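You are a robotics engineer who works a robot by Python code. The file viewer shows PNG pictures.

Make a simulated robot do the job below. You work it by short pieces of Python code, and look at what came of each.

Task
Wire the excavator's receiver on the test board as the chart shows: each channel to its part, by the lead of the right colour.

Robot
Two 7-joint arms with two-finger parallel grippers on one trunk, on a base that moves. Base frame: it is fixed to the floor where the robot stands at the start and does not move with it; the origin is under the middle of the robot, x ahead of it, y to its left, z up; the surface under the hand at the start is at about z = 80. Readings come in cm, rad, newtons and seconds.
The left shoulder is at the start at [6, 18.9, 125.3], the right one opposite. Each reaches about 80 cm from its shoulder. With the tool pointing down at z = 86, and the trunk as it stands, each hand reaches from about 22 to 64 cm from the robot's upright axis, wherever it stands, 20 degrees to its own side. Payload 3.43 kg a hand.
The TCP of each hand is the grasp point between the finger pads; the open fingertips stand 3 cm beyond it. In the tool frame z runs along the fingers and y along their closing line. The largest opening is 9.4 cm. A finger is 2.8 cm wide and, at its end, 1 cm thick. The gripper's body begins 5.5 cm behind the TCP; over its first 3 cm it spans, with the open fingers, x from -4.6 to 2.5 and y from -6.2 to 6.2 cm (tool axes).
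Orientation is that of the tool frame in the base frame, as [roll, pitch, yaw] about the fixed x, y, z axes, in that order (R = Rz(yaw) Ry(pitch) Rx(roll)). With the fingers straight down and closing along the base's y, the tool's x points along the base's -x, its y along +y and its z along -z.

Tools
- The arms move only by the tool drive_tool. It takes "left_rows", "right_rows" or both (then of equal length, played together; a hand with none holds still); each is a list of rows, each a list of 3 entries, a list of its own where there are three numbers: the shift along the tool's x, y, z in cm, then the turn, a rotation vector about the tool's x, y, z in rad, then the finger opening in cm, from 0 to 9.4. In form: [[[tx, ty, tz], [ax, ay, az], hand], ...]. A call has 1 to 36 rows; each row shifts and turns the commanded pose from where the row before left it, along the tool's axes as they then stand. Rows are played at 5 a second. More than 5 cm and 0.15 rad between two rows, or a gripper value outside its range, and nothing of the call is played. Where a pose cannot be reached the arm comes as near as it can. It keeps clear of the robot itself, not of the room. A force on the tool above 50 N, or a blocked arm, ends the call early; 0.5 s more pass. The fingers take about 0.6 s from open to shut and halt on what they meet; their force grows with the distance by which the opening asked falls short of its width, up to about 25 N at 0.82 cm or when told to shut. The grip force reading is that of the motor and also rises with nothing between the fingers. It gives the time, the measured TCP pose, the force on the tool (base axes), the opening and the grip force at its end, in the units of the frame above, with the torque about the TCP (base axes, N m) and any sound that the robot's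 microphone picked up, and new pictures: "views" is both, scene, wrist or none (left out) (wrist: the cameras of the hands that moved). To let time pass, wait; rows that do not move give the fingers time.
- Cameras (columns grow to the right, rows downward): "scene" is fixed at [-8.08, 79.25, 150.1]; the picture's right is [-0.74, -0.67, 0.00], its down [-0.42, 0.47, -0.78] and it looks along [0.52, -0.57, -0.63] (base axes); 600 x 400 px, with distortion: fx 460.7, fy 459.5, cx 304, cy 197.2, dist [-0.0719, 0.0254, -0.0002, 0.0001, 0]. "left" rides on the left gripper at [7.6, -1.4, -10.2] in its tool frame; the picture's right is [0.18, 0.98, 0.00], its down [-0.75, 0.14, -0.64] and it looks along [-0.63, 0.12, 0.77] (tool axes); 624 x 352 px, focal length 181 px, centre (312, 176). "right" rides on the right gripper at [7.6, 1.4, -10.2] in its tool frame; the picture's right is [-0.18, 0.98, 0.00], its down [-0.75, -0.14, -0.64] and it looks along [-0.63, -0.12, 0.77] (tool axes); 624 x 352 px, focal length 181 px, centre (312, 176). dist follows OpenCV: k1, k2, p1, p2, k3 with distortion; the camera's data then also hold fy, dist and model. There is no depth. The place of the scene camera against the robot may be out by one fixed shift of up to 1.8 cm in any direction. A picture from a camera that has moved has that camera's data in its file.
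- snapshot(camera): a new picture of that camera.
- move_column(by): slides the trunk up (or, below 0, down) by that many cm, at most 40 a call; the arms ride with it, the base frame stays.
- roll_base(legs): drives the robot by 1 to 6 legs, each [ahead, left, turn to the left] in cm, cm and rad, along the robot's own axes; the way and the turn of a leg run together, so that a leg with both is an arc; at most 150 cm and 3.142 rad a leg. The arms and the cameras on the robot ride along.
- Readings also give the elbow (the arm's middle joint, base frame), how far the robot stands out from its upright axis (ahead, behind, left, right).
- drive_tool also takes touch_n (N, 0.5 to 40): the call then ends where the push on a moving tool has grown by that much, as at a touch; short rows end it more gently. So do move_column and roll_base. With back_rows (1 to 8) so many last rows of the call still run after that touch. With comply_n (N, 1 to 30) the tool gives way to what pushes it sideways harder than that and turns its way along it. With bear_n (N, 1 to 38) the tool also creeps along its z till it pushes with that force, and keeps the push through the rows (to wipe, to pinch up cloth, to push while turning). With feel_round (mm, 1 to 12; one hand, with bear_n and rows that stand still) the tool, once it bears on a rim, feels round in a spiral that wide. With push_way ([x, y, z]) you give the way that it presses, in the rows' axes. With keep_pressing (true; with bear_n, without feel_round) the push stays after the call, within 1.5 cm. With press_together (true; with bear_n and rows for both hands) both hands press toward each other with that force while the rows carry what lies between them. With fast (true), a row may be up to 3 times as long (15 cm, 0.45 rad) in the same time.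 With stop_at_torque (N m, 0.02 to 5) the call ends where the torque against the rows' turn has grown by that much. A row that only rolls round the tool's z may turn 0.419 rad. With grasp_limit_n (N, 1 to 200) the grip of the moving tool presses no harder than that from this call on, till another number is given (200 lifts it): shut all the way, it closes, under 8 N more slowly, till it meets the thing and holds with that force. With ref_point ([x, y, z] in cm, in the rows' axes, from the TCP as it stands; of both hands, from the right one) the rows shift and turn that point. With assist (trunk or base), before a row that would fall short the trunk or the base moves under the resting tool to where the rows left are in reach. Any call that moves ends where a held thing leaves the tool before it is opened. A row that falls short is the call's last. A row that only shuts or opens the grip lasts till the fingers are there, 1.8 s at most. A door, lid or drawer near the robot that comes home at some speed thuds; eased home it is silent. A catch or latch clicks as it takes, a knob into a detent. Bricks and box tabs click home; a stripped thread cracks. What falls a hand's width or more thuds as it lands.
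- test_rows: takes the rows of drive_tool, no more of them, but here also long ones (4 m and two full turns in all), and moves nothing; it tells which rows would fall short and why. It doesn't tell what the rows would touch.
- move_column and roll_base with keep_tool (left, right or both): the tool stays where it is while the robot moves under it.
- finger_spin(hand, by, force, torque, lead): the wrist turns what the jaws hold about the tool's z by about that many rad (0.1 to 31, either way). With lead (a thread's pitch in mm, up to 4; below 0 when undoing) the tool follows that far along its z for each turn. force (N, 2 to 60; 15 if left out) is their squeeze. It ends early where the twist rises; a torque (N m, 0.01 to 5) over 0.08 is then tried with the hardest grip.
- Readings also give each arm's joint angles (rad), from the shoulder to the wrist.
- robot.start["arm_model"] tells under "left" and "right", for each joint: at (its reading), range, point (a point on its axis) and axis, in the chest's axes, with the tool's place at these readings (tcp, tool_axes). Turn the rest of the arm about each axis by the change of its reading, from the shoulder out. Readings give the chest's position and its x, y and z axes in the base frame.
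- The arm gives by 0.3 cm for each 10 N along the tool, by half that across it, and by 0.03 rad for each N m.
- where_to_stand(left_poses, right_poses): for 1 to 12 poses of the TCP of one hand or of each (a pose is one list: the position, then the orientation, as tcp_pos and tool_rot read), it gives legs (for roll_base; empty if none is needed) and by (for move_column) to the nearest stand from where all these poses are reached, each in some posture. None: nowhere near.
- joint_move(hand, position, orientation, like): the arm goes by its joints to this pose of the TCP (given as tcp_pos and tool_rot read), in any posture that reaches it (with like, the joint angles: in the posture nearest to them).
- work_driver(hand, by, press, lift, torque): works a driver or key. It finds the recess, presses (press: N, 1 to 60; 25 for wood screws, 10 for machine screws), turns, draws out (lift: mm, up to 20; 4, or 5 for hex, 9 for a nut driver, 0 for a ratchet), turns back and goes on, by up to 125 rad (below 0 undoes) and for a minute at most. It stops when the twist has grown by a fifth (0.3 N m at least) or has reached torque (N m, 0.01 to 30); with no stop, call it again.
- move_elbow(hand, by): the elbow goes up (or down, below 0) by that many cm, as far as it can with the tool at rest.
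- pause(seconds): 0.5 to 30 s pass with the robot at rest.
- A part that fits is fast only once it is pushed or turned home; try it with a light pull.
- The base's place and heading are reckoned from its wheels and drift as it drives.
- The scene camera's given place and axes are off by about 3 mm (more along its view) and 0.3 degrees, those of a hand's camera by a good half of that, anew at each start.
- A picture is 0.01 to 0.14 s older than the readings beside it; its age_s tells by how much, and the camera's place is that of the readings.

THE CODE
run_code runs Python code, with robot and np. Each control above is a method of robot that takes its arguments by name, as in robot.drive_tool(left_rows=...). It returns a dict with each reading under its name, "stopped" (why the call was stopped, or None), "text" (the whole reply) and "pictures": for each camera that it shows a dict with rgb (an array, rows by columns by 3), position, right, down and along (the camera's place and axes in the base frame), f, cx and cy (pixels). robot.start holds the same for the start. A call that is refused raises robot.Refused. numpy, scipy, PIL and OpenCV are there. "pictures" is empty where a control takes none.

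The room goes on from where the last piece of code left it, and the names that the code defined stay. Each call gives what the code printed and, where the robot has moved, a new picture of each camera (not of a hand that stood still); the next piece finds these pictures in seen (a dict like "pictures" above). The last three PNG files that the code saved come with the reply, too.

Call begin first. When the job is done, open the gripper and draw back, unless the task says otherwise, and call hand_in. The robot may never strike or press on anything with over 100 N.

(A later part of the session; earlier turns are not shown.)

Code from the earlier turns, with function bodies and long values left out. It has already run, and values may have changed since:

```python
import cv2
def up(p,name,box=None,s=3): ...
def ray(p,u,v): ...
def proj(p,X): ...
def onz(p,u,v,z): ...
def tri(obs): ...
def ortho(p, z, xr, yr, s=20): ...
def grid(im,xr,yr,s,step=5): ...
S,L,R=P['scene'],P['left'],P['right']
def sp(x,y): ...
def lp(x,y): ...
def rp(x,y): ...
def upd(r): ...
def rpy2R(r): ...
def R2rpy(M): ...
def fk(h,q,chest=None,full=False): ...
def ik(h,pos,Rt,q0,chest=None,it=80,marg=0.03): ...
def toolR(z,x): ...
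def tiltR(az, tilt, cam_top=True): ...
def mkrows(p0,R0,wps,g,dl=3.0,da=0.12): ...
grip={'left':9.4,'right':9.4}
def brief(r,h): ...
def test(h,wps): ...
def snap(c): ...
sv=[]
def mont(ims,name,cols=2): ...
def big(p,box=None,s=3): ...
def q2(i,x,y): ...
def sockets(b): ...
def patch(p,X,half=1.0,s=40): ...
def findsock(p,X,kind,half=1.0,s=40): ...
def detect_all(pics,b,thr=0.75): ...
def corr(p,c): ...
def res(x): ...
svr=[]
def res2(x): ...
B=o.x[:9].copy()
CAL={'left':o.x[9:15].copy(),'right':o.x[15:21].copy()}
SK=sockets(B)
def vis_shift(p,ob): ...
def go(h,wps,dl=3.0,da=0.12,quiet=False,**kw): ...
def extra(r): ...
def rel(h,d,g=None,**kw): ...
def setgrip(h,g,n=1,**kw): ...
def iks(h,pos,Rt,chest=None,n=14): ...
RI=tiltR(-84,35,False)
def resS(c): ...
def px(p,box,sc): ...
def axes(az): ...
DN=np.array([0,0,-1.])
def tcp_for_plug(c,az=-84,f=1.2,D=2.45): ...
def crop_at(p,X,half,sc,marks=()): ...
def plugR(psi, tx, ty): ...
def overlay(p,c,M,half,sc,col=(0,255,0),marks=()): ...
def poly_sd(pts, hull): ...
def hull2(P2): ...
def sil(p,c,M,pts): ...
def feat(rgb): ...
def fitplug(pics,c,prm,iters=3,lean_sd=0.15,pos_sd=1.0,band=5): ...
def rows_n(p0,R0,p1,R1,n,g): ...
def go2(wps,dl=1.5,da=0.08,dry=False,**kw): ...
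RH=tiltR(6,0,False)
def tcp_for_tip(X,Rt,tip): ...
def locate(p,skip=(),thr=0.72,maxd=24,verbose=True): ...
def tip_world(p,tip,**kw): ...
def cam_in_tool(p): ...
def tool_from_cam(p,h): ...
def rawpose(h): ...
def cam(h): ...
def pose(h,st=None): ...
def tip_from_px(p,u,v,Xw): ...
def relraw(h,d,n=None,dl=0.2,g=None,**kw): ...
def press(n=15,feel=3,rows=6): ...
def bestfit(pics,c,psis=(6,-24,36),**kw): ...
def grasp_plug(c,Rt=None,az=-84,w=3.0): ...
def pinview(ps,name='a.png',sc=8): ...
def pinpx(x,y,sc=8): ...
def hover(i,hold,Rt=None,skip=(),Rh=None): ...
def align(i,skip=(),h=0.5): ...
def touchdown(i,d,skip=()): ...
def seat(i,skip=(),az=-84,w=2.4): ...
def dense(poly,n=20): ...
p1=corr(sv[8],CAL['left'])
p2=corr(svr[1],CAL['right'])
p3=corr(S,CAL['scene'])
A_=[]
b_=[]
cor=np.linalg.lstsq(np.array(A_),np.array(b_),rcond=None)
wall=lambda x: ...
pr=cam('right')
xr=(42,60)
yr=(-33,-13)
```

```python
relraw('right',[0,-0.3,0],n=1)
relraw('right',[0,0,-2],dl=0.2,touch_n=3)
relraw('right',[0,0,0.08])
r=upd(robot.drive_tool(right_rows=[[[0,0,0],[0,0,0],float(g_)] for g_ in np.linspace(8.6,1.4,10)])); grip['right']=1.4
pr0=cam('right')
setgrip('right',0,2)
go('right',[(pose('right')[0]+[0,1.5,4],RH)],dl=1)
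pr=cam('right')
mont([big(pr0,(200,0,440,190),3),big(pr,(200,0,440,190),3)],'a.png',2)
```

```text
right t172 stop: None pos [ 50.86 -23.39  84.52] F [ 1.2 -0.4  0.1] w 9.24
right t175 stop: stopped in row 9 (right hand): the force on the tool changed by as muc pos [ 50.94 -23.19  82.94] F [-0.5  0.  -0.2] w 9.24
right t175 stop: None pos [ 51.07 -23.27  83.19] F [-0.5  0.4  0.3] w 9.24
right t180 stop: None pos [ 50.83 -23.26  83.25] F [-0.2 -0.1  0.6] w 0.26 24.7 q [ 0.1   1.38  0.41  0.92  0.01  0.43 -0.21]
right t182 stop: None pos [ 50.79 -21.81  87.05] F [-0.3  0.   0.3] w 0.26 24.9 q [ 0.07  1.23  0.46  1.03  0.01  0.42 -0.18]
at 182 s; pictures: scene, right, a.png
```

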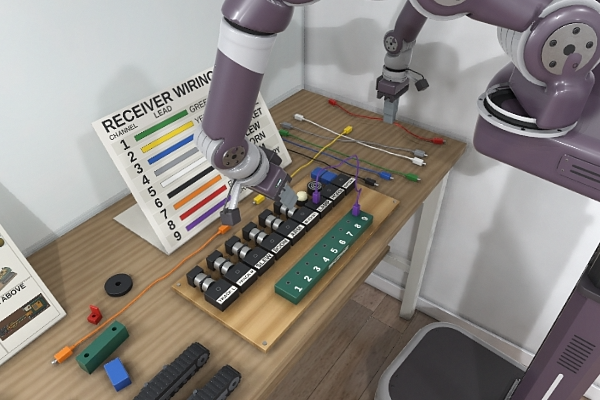

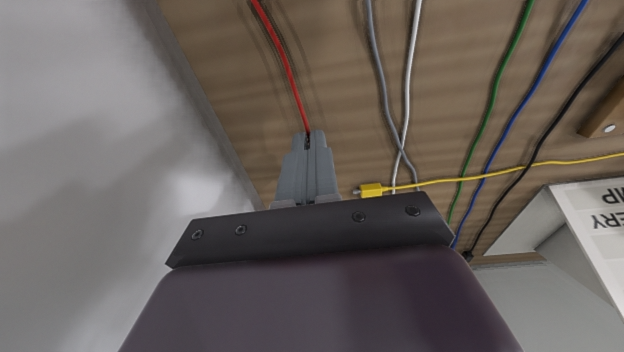

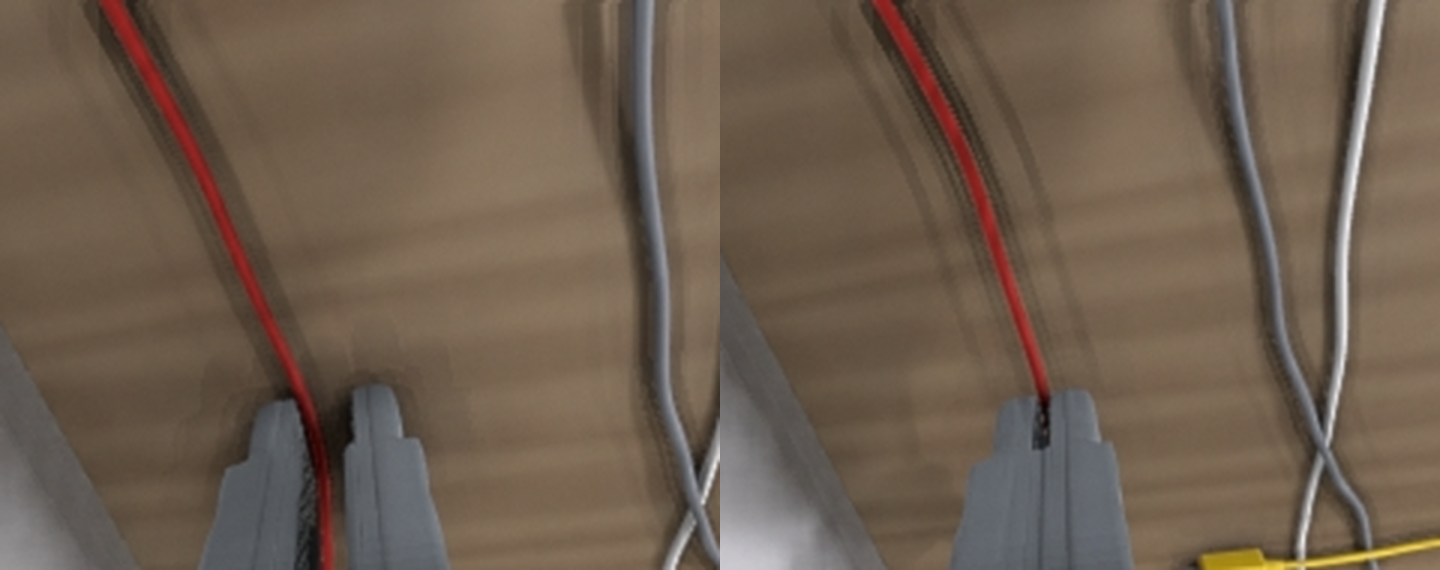

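```python
go('right',[([53,-21,102],RH),([53,-21,114],RH),([42,-3,118],RH)],dl=1.3)
go('left',[([45,30,99],RI),([45,12,97.5],RI)],dl=2.5)
upd(robot.pause(seconds=3))
pl=cam('left'); pr=cam('right'); s=cam('scene')
g=pose('right')[0]+[3.5,0.5,-26]
ims=[crop_at(p,g,h_,s_,[g]) for p,h_,s_ in((pl,50,5),(pr,25,10),(s,25,10))]
mont([i[0] for i in ims],'a.png',3)
```

```text
right t191 stop: None pos [ 42.06  -2.8  118.14] F [0.3 0.4 0.3] w 0.26 24.4 q [-0.42  0.3   0.42  1.64  0.    0.77  0.31]
left t195 stop: None pos [45.05 12.03 97.63] F [-0.2  0.6  0.5] w 4.02 0.0 q [ 0.13  0.99  0.31  1.66 -1.85 -0.64  0.32]
at 199 s; pictures: scene, right, left, a.png
```

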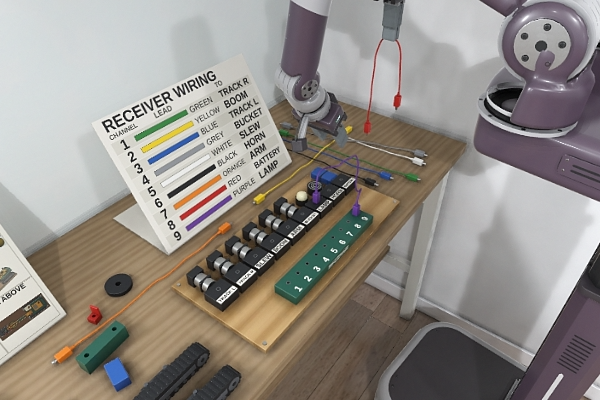

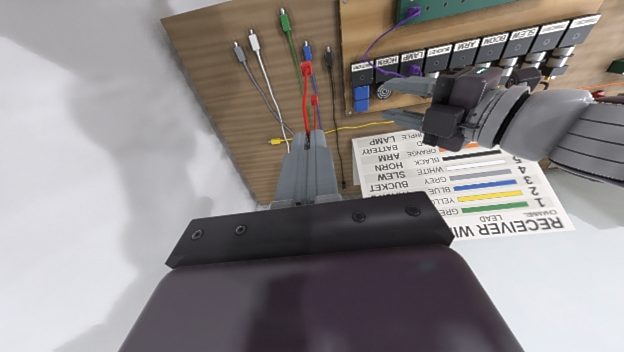

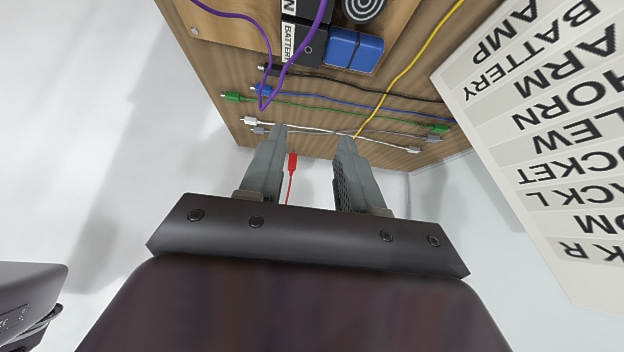

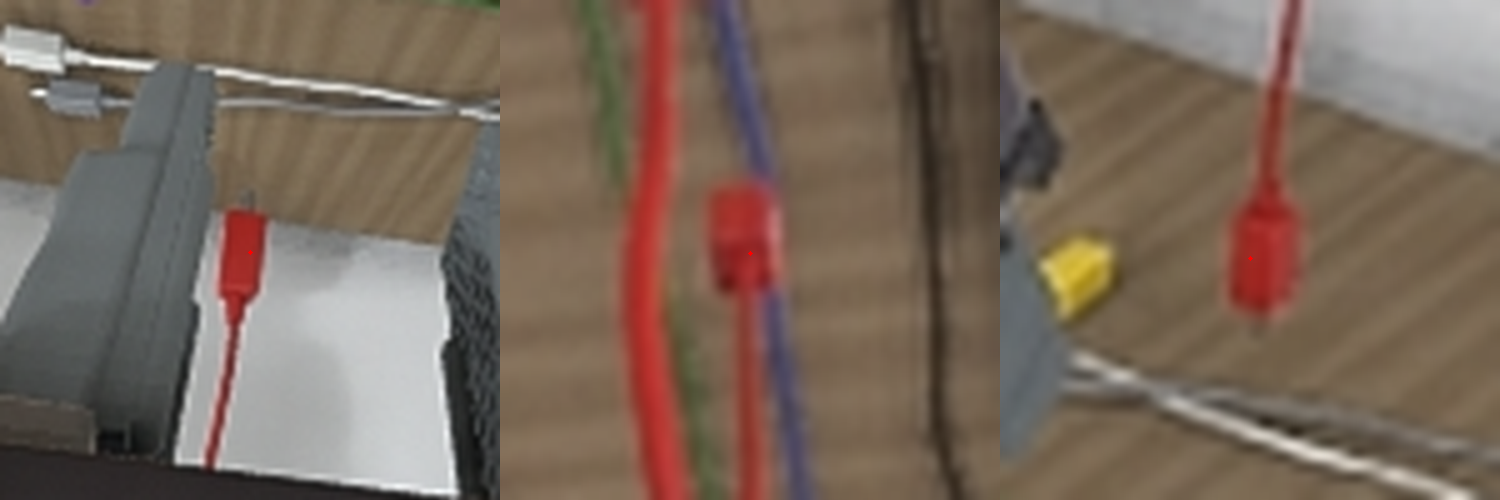

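```python
c,e=tri([ims[0][1](243,254),ims[1][1](243,240),ims[2][1](263,256)]); print(c,e)
def approach(c,pics,az=-84,Rt=None,use_r=True):
    Rt=RI if Rt is None else Rt
    x=bestfit(pics,c); c=x[:3]
    go('left',[(tcp_for_plug(c,az)-axes(az)*3.5,Rt,4.0)],dl=1.5)
    p2=cam('left')
    x=bestfit(pics+[p2],c)
    ov=[]
    for p in pics+[p2]:
        n_=int(round(2.6*p['f']/np.linalg.norm(c-p['position']))); n_=max(n_,10); sc=400/(2*n_)
        ov.append(overlay(p,x[:3],plugR(*x[3:]),n_,sc)[0])
    mont(ov,'a.png',4)
    return x
x=approach(c,[pl,pr,s])
```

```text
[45.34 -2.56 92.29] [array([-0.3,  0. ]), array([-0.1,  0.1]), array([-0.1,  0.1])]
  fit [45.33 -2.56 92.35  4.95] [-1.18  0.67] 8.4
  fit [45.33 -2.55 92.36  4.94] [-1.18  0.75] 8.5
  fit [45.33 -2.55 92.35  4.94] [-1.16  0.63] 8.6
left t200 stop: None pos [44.78  2.01 94.69] F [-0.3  0.2 -0.7] w 4.02 0.0 q [-0.14  1.05  0.36  1.57 -1.55 -0.59  0.27]
  fit [45.26 -2.57 92.3  13.29] [-1.77  0.07] 19.7
  fit [45.23 -2.61 92.29  4.89] [-1.82  1.08] 20.9
  fit [45.22 -2.59 92.29  4.9 ] [-1.65  1.15] 20.9
at 201 s; pictures: scene, left, a.png
```

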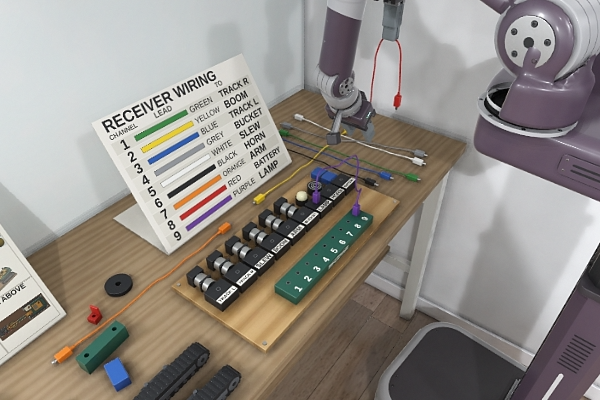

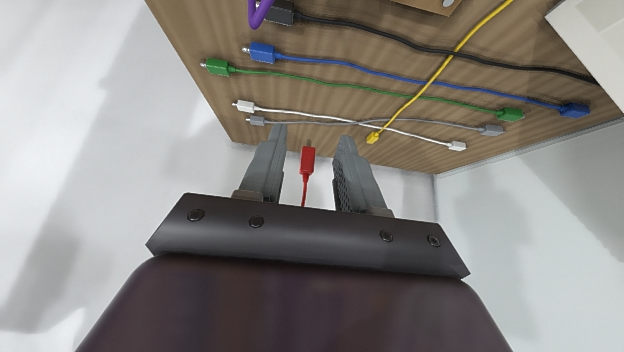

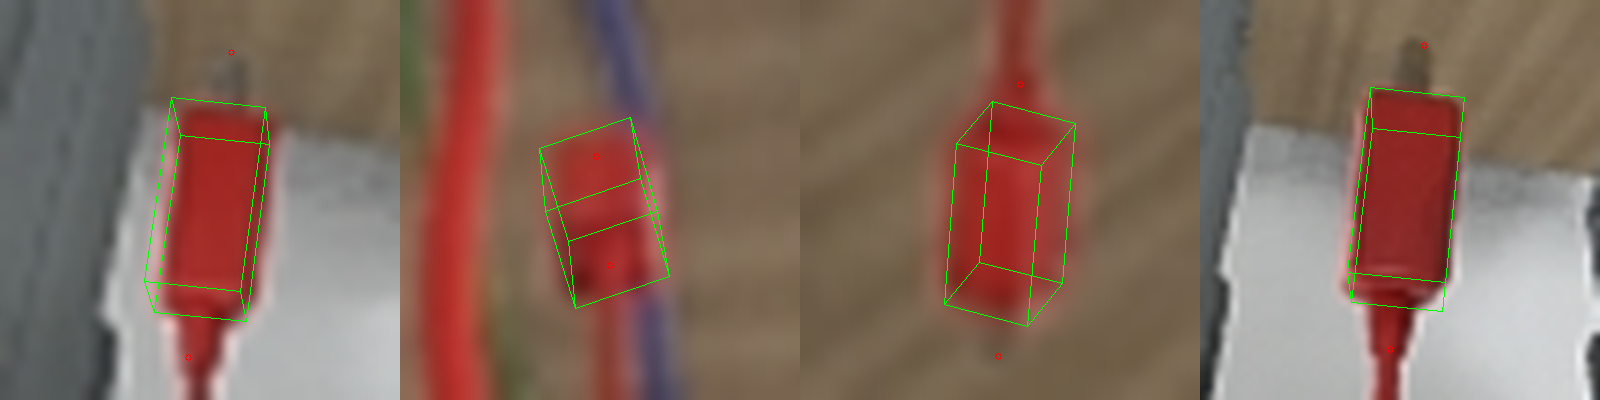

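```python
c=x[:3]
pl0,pl=grasp_plug(c)
print(proj(pl0,c+DN*2.25))
pinview([pl0,pl],sc=6)
```

```text
left t204 stop: None pos [45.36 -1.32 94.63] F [-0.1 -0.2  0.3] w 1.88 0.1 q [-0.22  1.08  0.33  1.53 -1.54 -0.57  0.35]
left t205 stop: None pos [45.36 -1.36 94.67] F [ 0.  -0.3  0.4] w 1.17 25.0 q [-0.22  1.07  0.33  1.53 -1.54 -0.57  0.36]
[312.04 118.58]
at 205 s; pictures: scene, left, a.png
```

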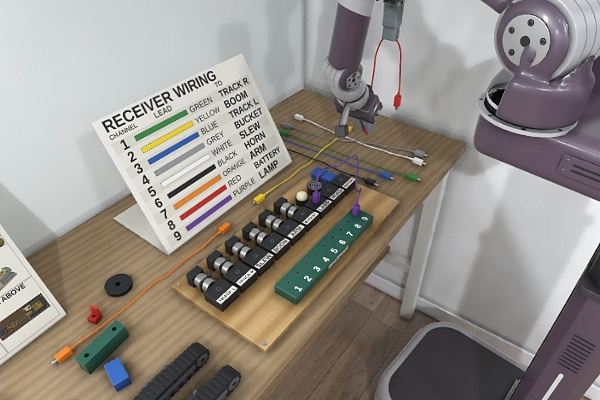

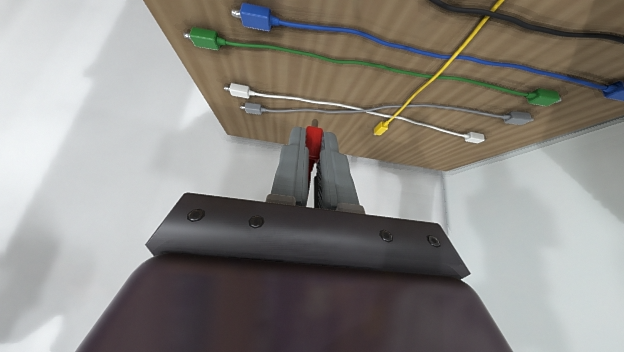

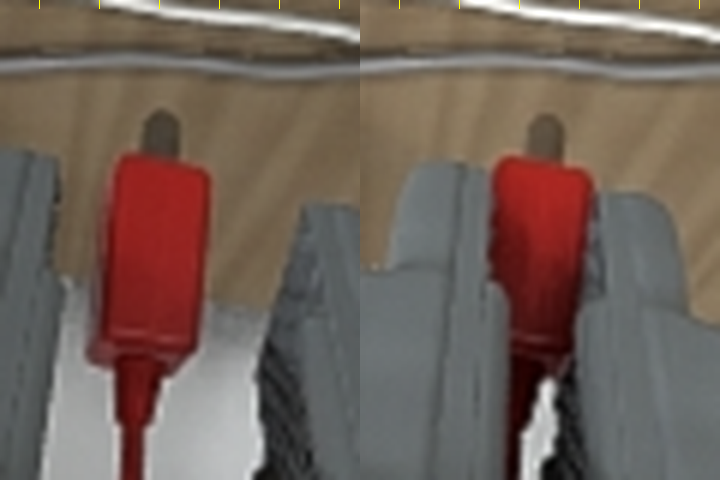

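```python
TIP=tip_from_px(pl0,*pinpx(547,113,6),c+DN*2.25); print(TIP)
i=17
w=[((tcp_for_tip(SK[i]+[3,0.3,6.5],RI,TIP),RI),([43,0,111],RH)),((tcp_for_tip(SK[i]+[3,0.3,2.6],RI,TIP),RI),([42,0.5,107],RH))]
if go2(w,dry=True): go2(w,dl=1,touch_n=5)
done=[8,15]
d=hover(i,[42,0.5,106],skip=done)
```

```text
[1.82 0.03 4.42]
11 every row is in reach
left t212 stop: None pos [47.22 10.04 90.57] F [ 0.1 -0.3 -0.4] w 1.17 25.2 q [ 0.07  1.24  0.28  1.42 -1.81 -0.62  0.34]
right t212 stop: None pos [ 42.18   0.73 107.13] F [-0.3  0.7 -0.3] w 0.26 25.2 q [-0.5   0.55  0.52  1.52 -0.    0.56  0.39]
3 every row is in reach
left t214 stop: None pos [43.94  9.29 89.43] F [0.3 0.2 0. ] w 1.17 25.3 q [ 0.06  1.2   0.38  1.46 -1.66 -0.62  0.16]
right t214 stop: None pos [ 41.95   0.34 105.93] F [ 0.   0.4 -0.3] w 0.26 25.1 q [-0.5   0.56  0.53  1.53  0.    0.52  0.4 ]
 seen [(16, 0.86), (17, 0.89)] rms 0.12
 tip by readings [44.15  8.32 84.81] by picture [44.04  8.43 84.72]
left t215 stop: None pos [44.11  9.27 88.52] F [ 0.4 -0.5 -0.1] w 1.17
 seen [(16, 0.83), (17, 0.79)] rms 0.09
 tip by readings [44.24  8.23 83.83] by picture [44.14  8.25 83.86]
left to go [-0.03  0.16 -0.7 ]
at 216 s; pictures: scene, right, left, a.png
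```

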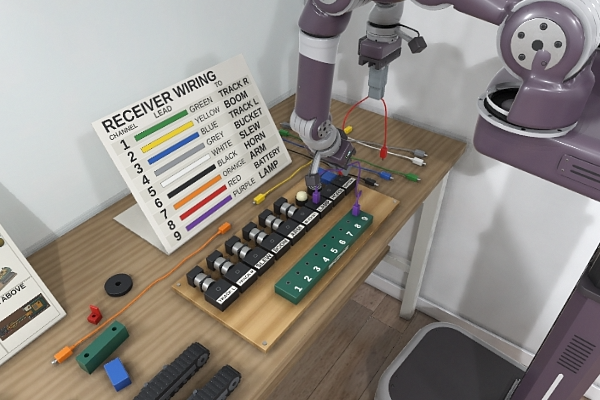

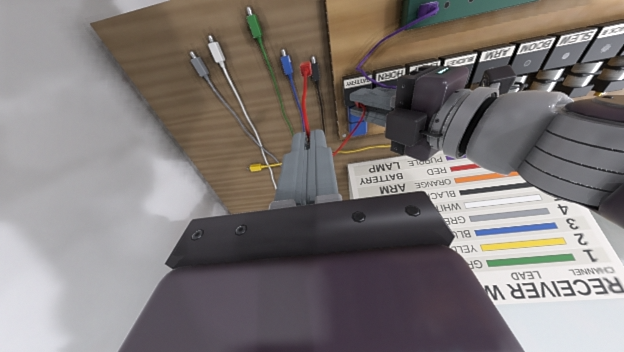

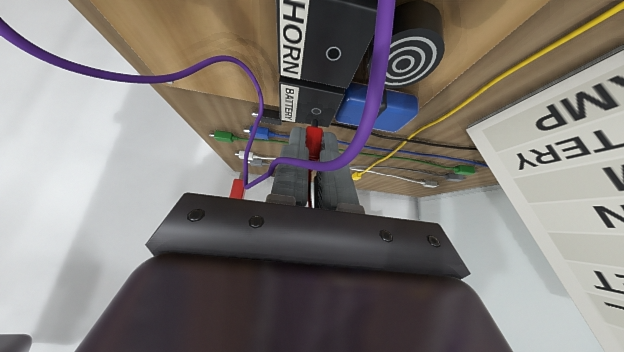

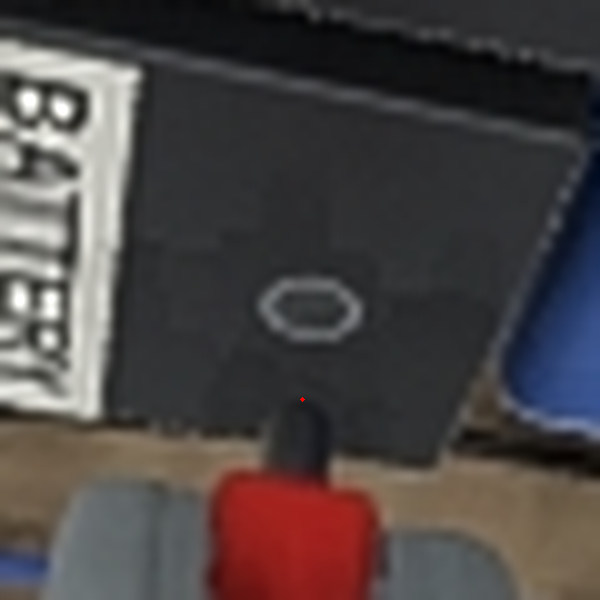

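```python
def seat(i,skip=(),az=-84,w=2.2,out=((2.0,2.0),(5,7))):
    r=press(15,3); snapd='snap' in r['text']
    p=cam('left'); T=tip_world(p,TIP,skip=tuple(skip)+(i,)); print('socket - tip',SK[i]-T)
    im=crop_at(p,SK[i],24,10)[0]
    if not snapd: print('NO SNAP'); return im,False
    r=relraw('left',[0,0,0.3],dl=0.05,touch_n=3)
    if not r['stopped']: print('PULL DID NOT HOLD'); return im,False
    press(10,0,4)
    setgrip('left',w,2)
    pL,RL=pose('left')
    go('left',[(pL-axes(az)*out[0][0]+[0,0,out[0][1]],RL),(pL-axes(az)*out[1][0]+[0,0,out[1][1]],RL)],dl=0.5,quiet=True,touch_n=4)
    return im,True
def insert(i,d,**kw):
    im0,d=touchdown(i,d,done)
    if np.hypot(d[0],d[1])>0.45 or d[2]<-0.3: print('OFF, look first'); mont([im0],'a.png',1); return False
    im,ok=seat(i,done,**kw)
    p=cam('left')
    mont([cv2.resize(im0,(480,480)),im,crop_at(p,SK[i]+[0,0,1],48,5)[0]],'a.png',3)
    if ok: done.append(i)
    return ok
insert(17,d,w=2.1,out=((1.5,2.5),(3,9)))
```

```text
left t218 stop: None pos [44.06  9.43 88.39] F [ 0.3  0.6 -0.4] w 1.17
left t221 stop: stopped in row 10 (left hand): the force on the tool changed by as muc pos [44.04  9.53 87.71] F [-1.8 -0.7  0.6] w 1.17
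 seen [(16, 0.87)] rms 0.01
 tip by readings [44.18  8.47 83.06] by picture [44.07  8.52 82.98]
socket - tip [ 0.04 -0.11  0.18]
t224 stop: stopped in row 6 (left hand): it sank and bears again, or is held from two sides; the commanded pose is now the measured one pos [44.07  9.43 86.9 ] F [-2.6 -1.8  2.4] w 1.17
   >> ['the left tool went since the first touch: [0.0, 0.07, -0.67]', 'heard: snap']
 seen [(16, 0.87)] rms 0.02
 tip by readings [44.19  8.25 82.27] by picture [44.09  8.38 82.08]
socket - tip [0.02 0.03 1.08]
left t226 stop: stopped in row 2 (left hand): the force on the tool changed by as much pos [43.98  9.58 86.82] F [-1.9  0.4  0.6] w 1.17
t228 stop: None pos [43.96  9.58 86.8 ] F [-4.2  2.1 12.2] w 1.17
left t229 stop: None pos [44.15  9.59 86.87] F [-0.2  0.3 -0.8] w 2.09 0.0 q [ 0.08  1.3   0.36  1.38 -1.69 -0.64  0.17]
at 234 s; pictures: scene, left, a.png
```

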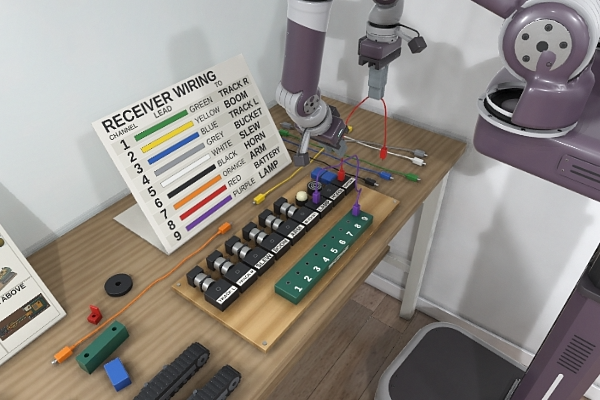

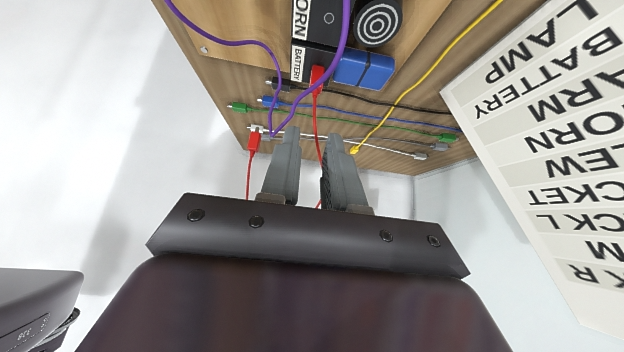

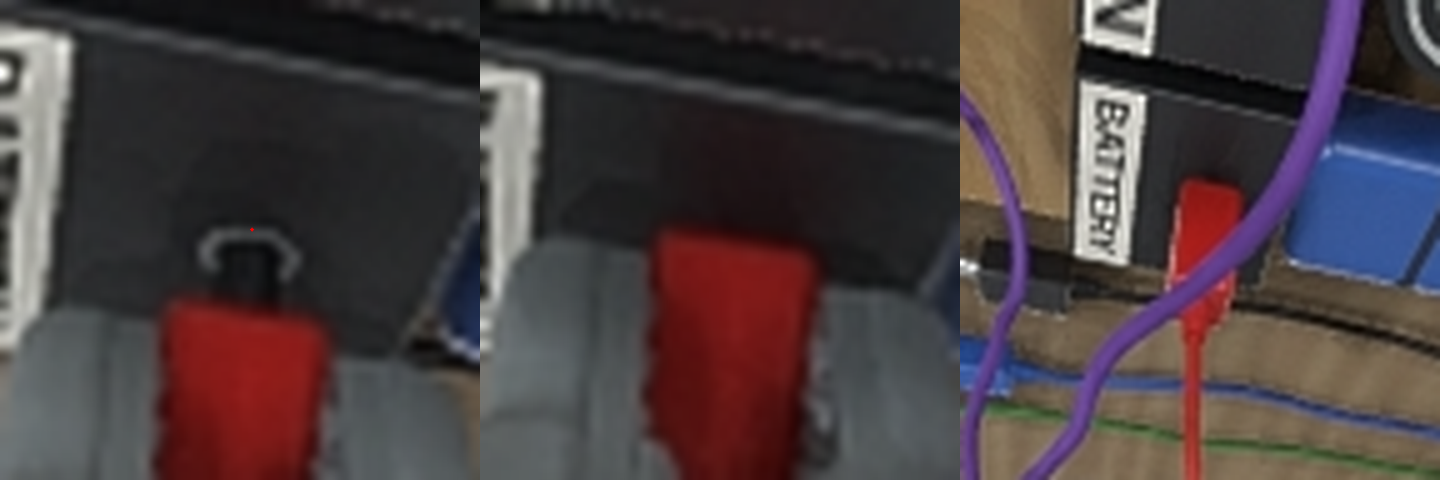

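```python
s=cam('scene'); pr=cam('right'); pl=cam('left')
c,e=tri([(pl,253.5,142),(s,383.5,153.5),(pr,307,70)]); off=c-pose('right')[0]; print(c,e,off)
go('left',[([43,18,99],RI,4),([32,30,96],RI)],dl=2,quiet=True)
go('right',[([35,4,105.5],RH),([34.8,17.5,104.5],RH)],dl=0.8,touch_n=4)
g=pose('right')[0]+off
go('left',[(tcp_for_plug(g)-axes(-84)*10+[0,0,1],RI)],dl=2,quiet=True)
upd(robot.pause(seconds=2))
def look(g):
    global pl,pr,s,ims
    pl=cam('left'); pr=cam('right'); s=cam('scene')
    ims=[crop_at(p,g,h_,s_,[g]) for p,h_,s_ in((pl,40,5),(pr,25,8),(s,20,10))]
    mont([i[0] for i in ims],'a.png',3)
look(g)
```

```text
[38.3   0.26 89.37] [array([ 0.8, -0.5]), array([-0.6, -0.8]), array([-0.4, -2.5])] [ -3.69  -0.2  -16.59]
right t246 stop: None pos [ 34.79  17.47 104.33] F [0.2 0.7 0.2] w 0.27 25.6 q [-0.9   0.77  0.44  1.29  0.    0.64  0.8 ]
at 251 s; pictures: scene, right, left, a.png
```

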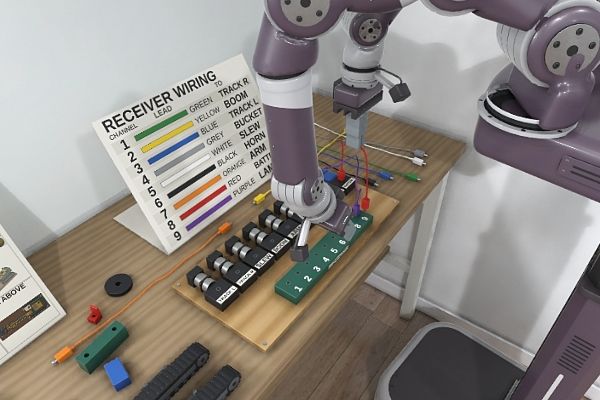

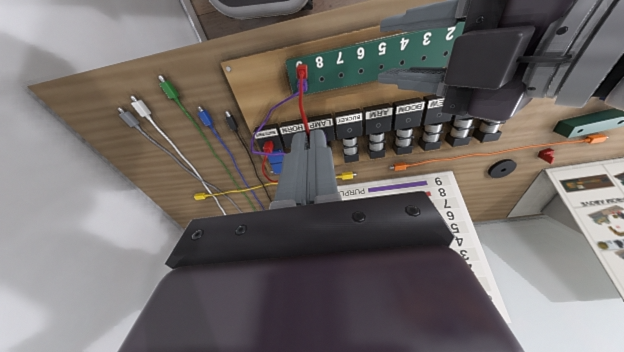

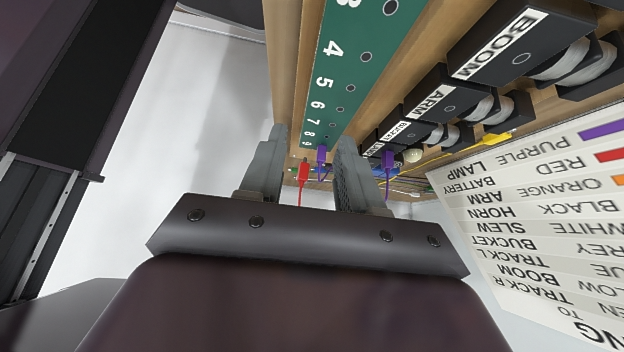

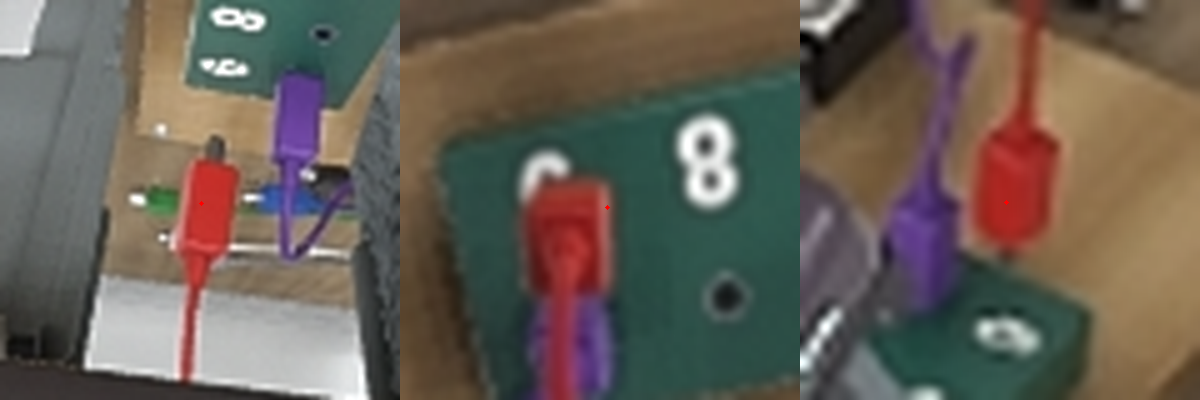

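```python
c,e=tri([ims[0][1](207,208),ims[1][1](168,236),ims[2][1](215,190)]); print(c,e)
off=c-pose('right')[0]
relraw('right',[-0.9,0.6,0],dl=0.3,touch_n=4)
upd(robot.pause(seconds=2))
c=pose('right')[0]+off
look(c)
x=approach(c,[pl,pr,s])
```

```text
[31.51 16.54 87.7 ] [array([ 0.1, -0.3]), array([-0.1, -0.7]), array([-0.2, -0.4])]
right t252 stop: None pos [ 33.94  18.16 104.33] F [ 0.2  0.  -0.3] w 0.21
  fit [30.56 17.37 87.88  1.56] [-1.94 -1.78] 10.0
  fit [30.56 17.37 87.88  0.89] [-1.96 -1.79] 10.1
  fit [30.58 17.37 87.88  9.05] [-2.4  -2.41] 11.1
left t256 stop: None pos [30.36 22.13 90.16] F [-0.1  0.  -0.6] w 3.98 0.1 q [ 0.57  1.01  0.64  1.68 -1.75 -0.55 -0.34]
  fit [30.57 17.36 87.83  4.19] [-2.07 -2.04] 13.9
  fit [30.57 17.36 87.83  4.4 ] [-2.   -1.95] 14.1
  fit [30.57 17.36 87.83  4.32] [-2.04 -1.99] 14.4
at 256 s; pictures: scene, right, left, a.png
```

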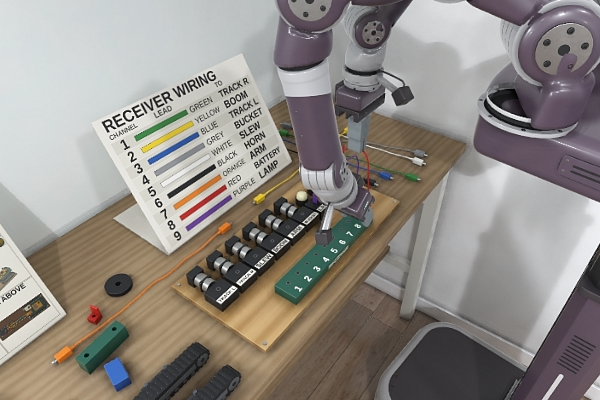

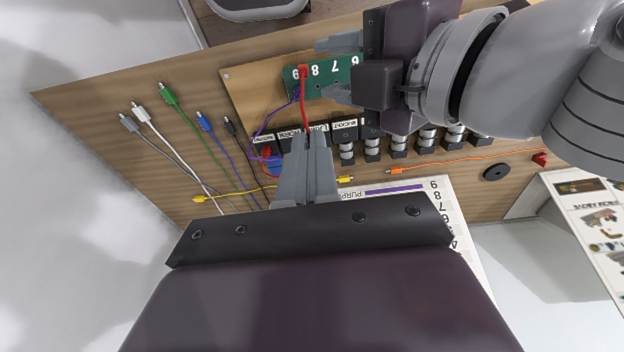

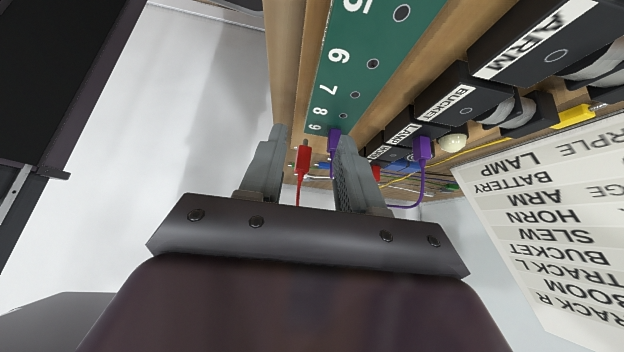

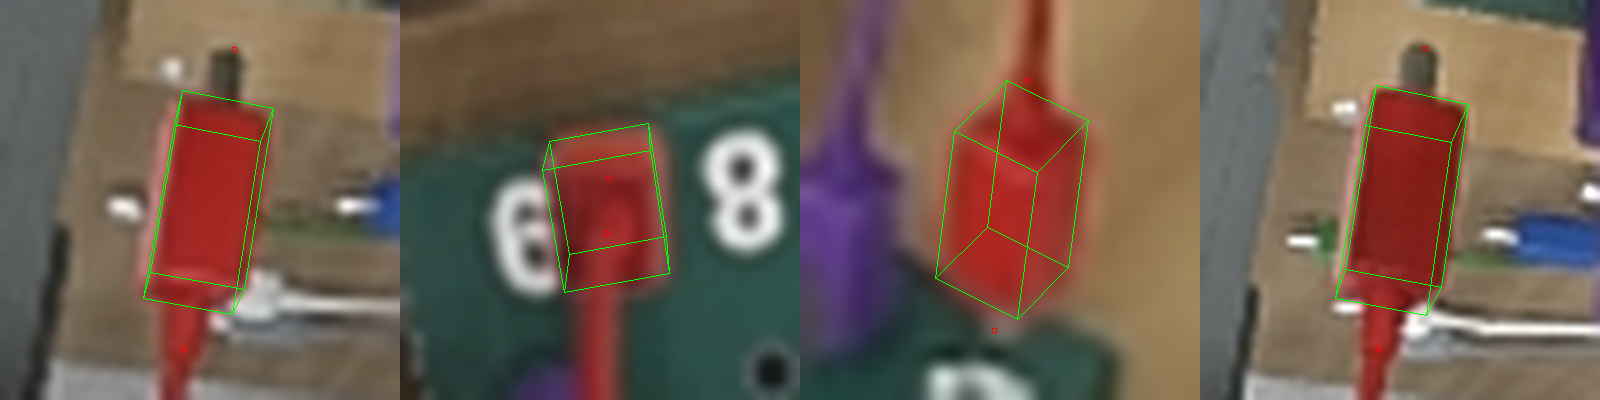

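```python
c=x[:3]
test('left',[(tcp_for_plug(c),RI)])
pl0,pl=grasp_plug(c,w=2.8)
print(proj(pl0,c+DN*2.25), tcp_for_plug(c)-pose('left')[0])
pinview([pl0,pl],sc=6)
```

```text
every row is in reach
left t258 stop: None pos [30.39 18.61 90.31] F [-0.2  0.5  0.5] w 1.9 0.1 q [ 0.46  0.97  0.73  1.68 -1.58 -0.57 -0.41]
left t259 stop: None pos [30.37 18.6  90.29] F [ 0.1  0.3 -0.1] w 1.21 24.8 q [ 0.46  0.97  0.72  1.68 -1.58 -0.57 -0.41]
[314.07 119.33] [ 0.14 -0.04 -0.02]
at 259 s; pictures: scene, left, a.png
```

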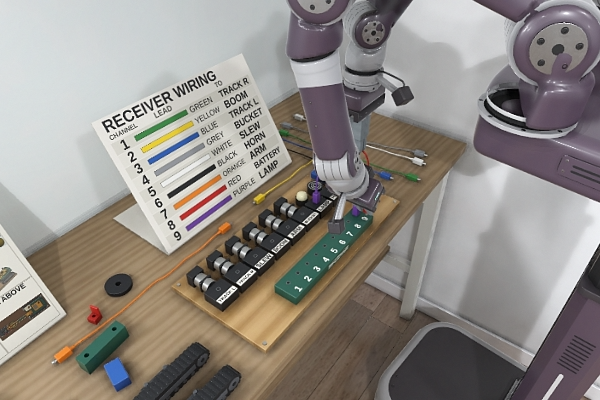

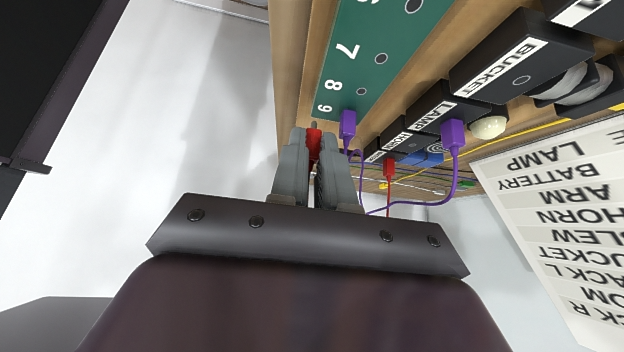

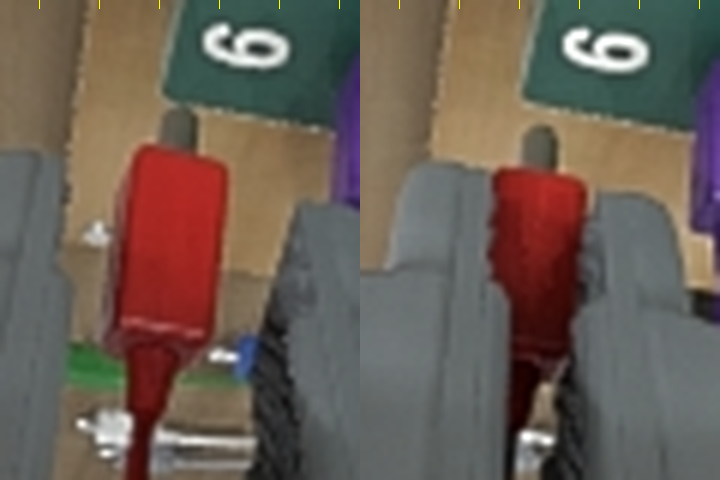

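```python
pr=cam('right'); pL,RL=pose('left')
fing=[pL+RL@np.array([a_,b_,3]) for a_ in(-1.4,1.4) for b_ in(-1.6,-.6,.6,1.6)]
mont([overlay(pr,c,plugR(6,0,0),24,14,marks=fing)[0],overlay(pl,c,plugR(6,0,0),24,14,marks=fing)[0]],'a.png',2)
```

```text
at 259 s; pictures: a.png
```

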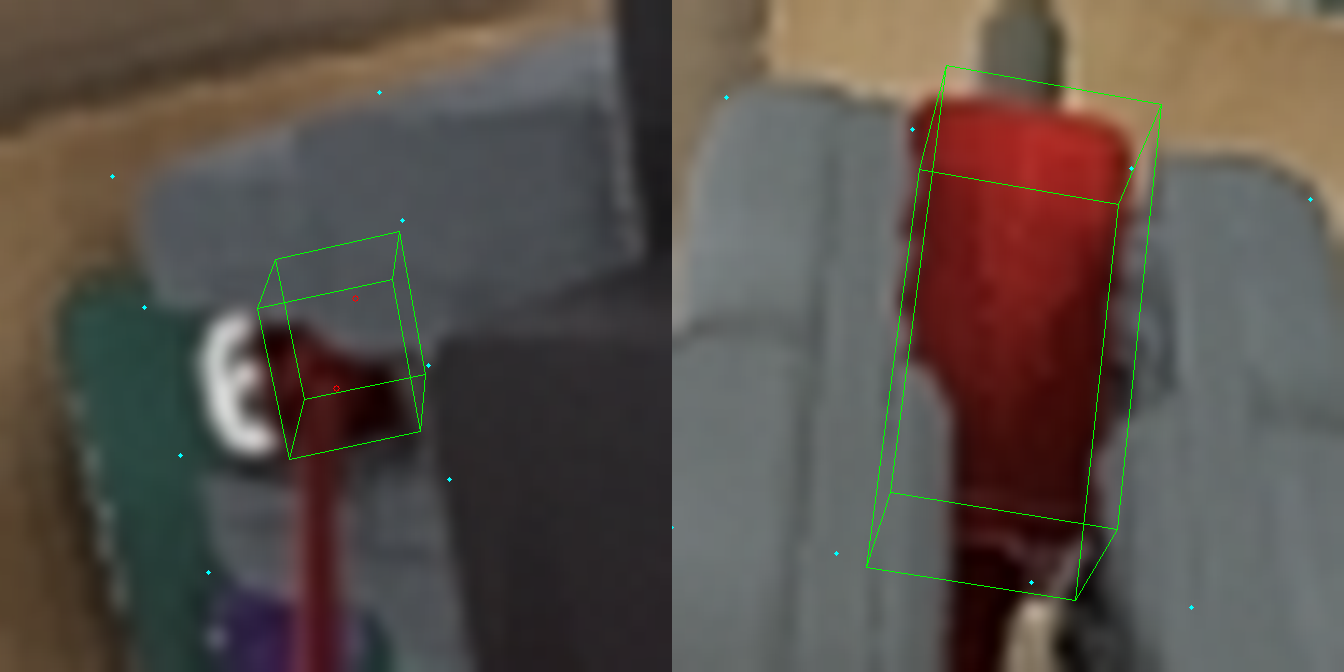

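```python
TIP=tip_from_px(pl0,*pinpx(540,124,6),c+DN*2.2+axes(-84)*0.35); print(TIP)
i=7
go2([((tcp_for_tip(SK[i]+[-0.3,0.7,2.6],RI,TIP),RI),([35.5,14,101],RH))],dl=1)
d=hover(i,[36,12.5,98.5],skip=done)
```

```text
[1.48 0.   4.82]
left t261 stop: None pos [32.99 21.31 90.48] F [-0.2 -0.1 -0.5] w 1.21 24.9 q [ 0.5   1.03  0.58  1.66 -1.77 -0.57 -0.23]
right t261 stop: None pos [ 35.4   13.97 101.04] F [ 0.2 -0.2 -0.5] w 0.24 24.5 q [-0.84  0.78  0.5   1.34  0.    0.53  0.73]
3 every row is in reach
left t262 stop: None pos [33.43 20.75 89.74] F [ 0.3 -0.5  0.3] w 1.21 24.8 q [ 0.47  1.06  0.58  1.63 -1.75 -0.57 -0.23]
right t262 stop: None pos [35.85 12.42 98.5 ] F [-0.4 -0.6  0.7] w 0.24 24.8 q [-0.81  0.82  0.53  1.33  0.    0.46  0.7 ]
 seen [(5, 0.82), (6, 0.87), (7, 0.89), (14, 0.86)] rms 0.11
 tip by readings [33.42 19.25 84.9 ] by picture [33.46 19.35 84.85]
left t263 stop: None pos [33.45 20.68 88.81] F [ 0.2  0.2 -0.1] w 1.21
 seen [(5, 0.83), (6, 0.89), (7, 0.89), (14, 0.85)] rms 0.13
 tip by readings [33.61 19.15 84.01] by picture [33.53 19.2  83.87]
left to go [ 0.    0.01 -0.7 ]
at 263 s; pictures: scene, right, left, a.png
```

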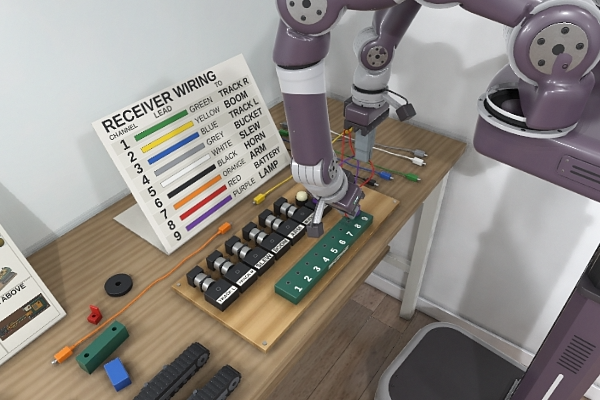

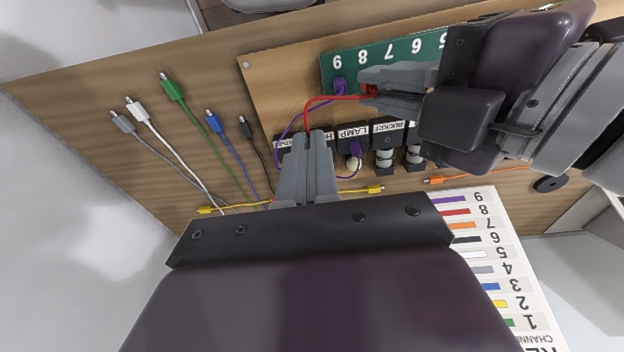

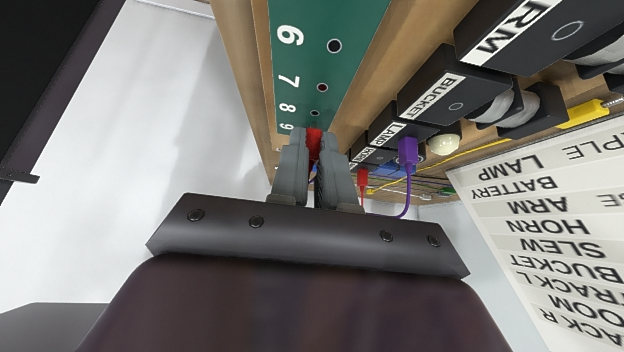

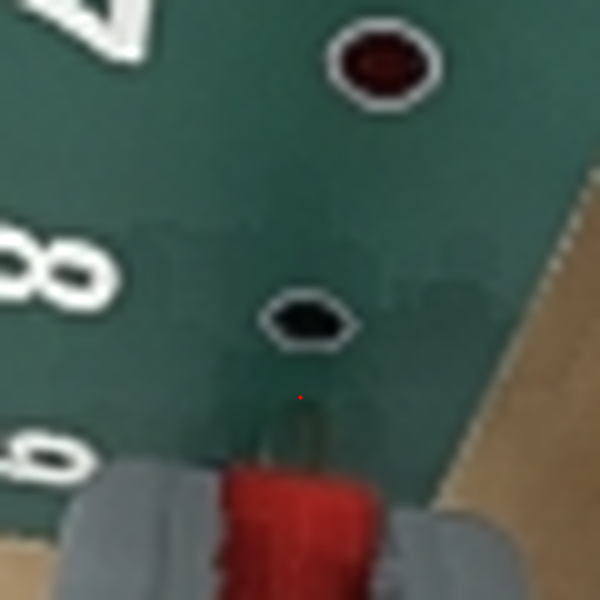

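```python
insert(7,d)
```

```text
left t263 stop: None pos [33.43 20.69 88.8 ] F [0.6 0.7 0.4] w 1.21
left t266 stop: stopped in row 12 (left hand): the force on the tool changed by as muc pos [33.43 20.68 87.71] F [-1.1 -1.3 -0.3] w 1.21
 seen [(5, 0.83), (6, 0.87), (14, 0.84)] rms 0.03
 tip by readings [33.57 19.15 82.91] by picture [33.49 19.26 82.84]
socket - tip [ 0.05 -0.05  0.34]
t269 stop: stopped in row 6 (left hand): it sank and bears again, or is held from two sides; the commanded pose is now the measured one pos [33.29 20.8  87.02] F [-0.7 -1.2  0.4] w 1.21
   >> ['the left tool went since the first touch: [-0.02, 0.01, -0.57]', 'heard: snap']
 seen [(5, 0.81), (6, 0.81), (14, 0.82)] rms 0.05
 tip by readings [33.44 19.21 82.24] by picture [33.5  19.21 82.11]
socket - tip [0.04 0.01 1.06]
left t271 stop: stopped in row 4 (left hand): the force on the tool changed by as much pos [33.29 20.81 87.03] F [ 0.2 -1.1 -0.6] w 1.21
t272 stop: None pos [33.42 20.85 87.01] F [-1.1 -1.8 10.6] w 1.21
left t274 stop: None pos [33.39 20.77 87.03] F [-0.1  0.8  0.5] w 2.21 0.1 q [ 0.48  1.17  0.57  1.54 -1.77 -0.59 -0.22]
at 278 s; pictures: scene, left, a.png
```

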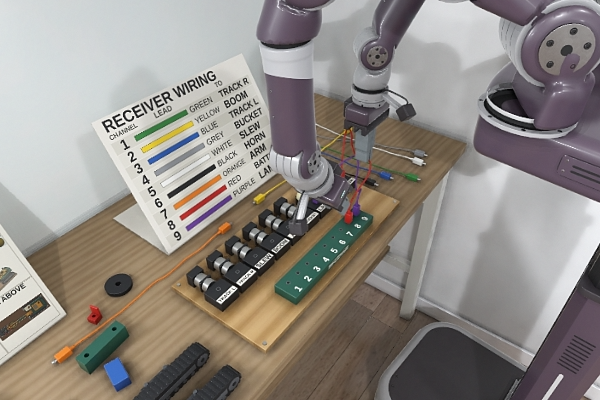

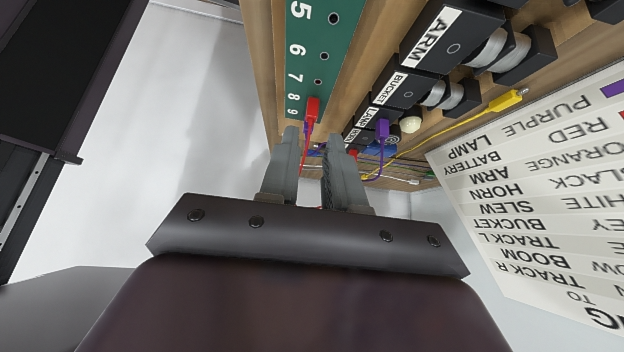

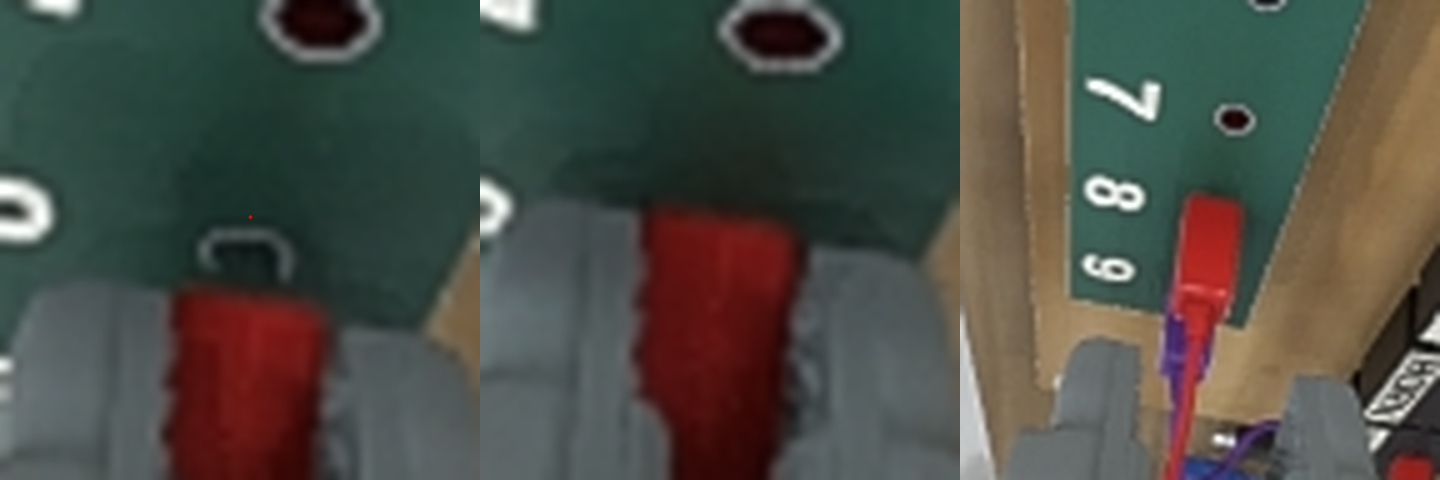

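```python
go('left',[([36,34,99],RI,4)],quiet=True)
go('right',[([36,11,95],RH)],dl=1,touch_n=4,quiet=True)
setgrip('right',2.5,3)
go('right',[([36,11,103],RH),([44,4,103],RH,9)],dl=2,quiet=True)
pr=cam('right'); s=cam('scene')
go('right',[([56,0,100],RH,9)],dl=2,quiet=True)
pr2=cam('right')
xr=(44,70);yr=(-18,10)
mont([big(pr,(150,0,500,200),2.4),grid(ortho(pr2,80.2,xr,yr,26),xr,yr,26,2)],'a.png',2)
```

```text
right t282 stop: None pos [35.97 11.05 95.12] F [-0.3 -0.3 -0.6] w 2.53 0.0 q [-0.78  0.89  0.56  1.3   0.    0.4   0.68]
at 287 s; pictures: scene, right, left, a.png
```

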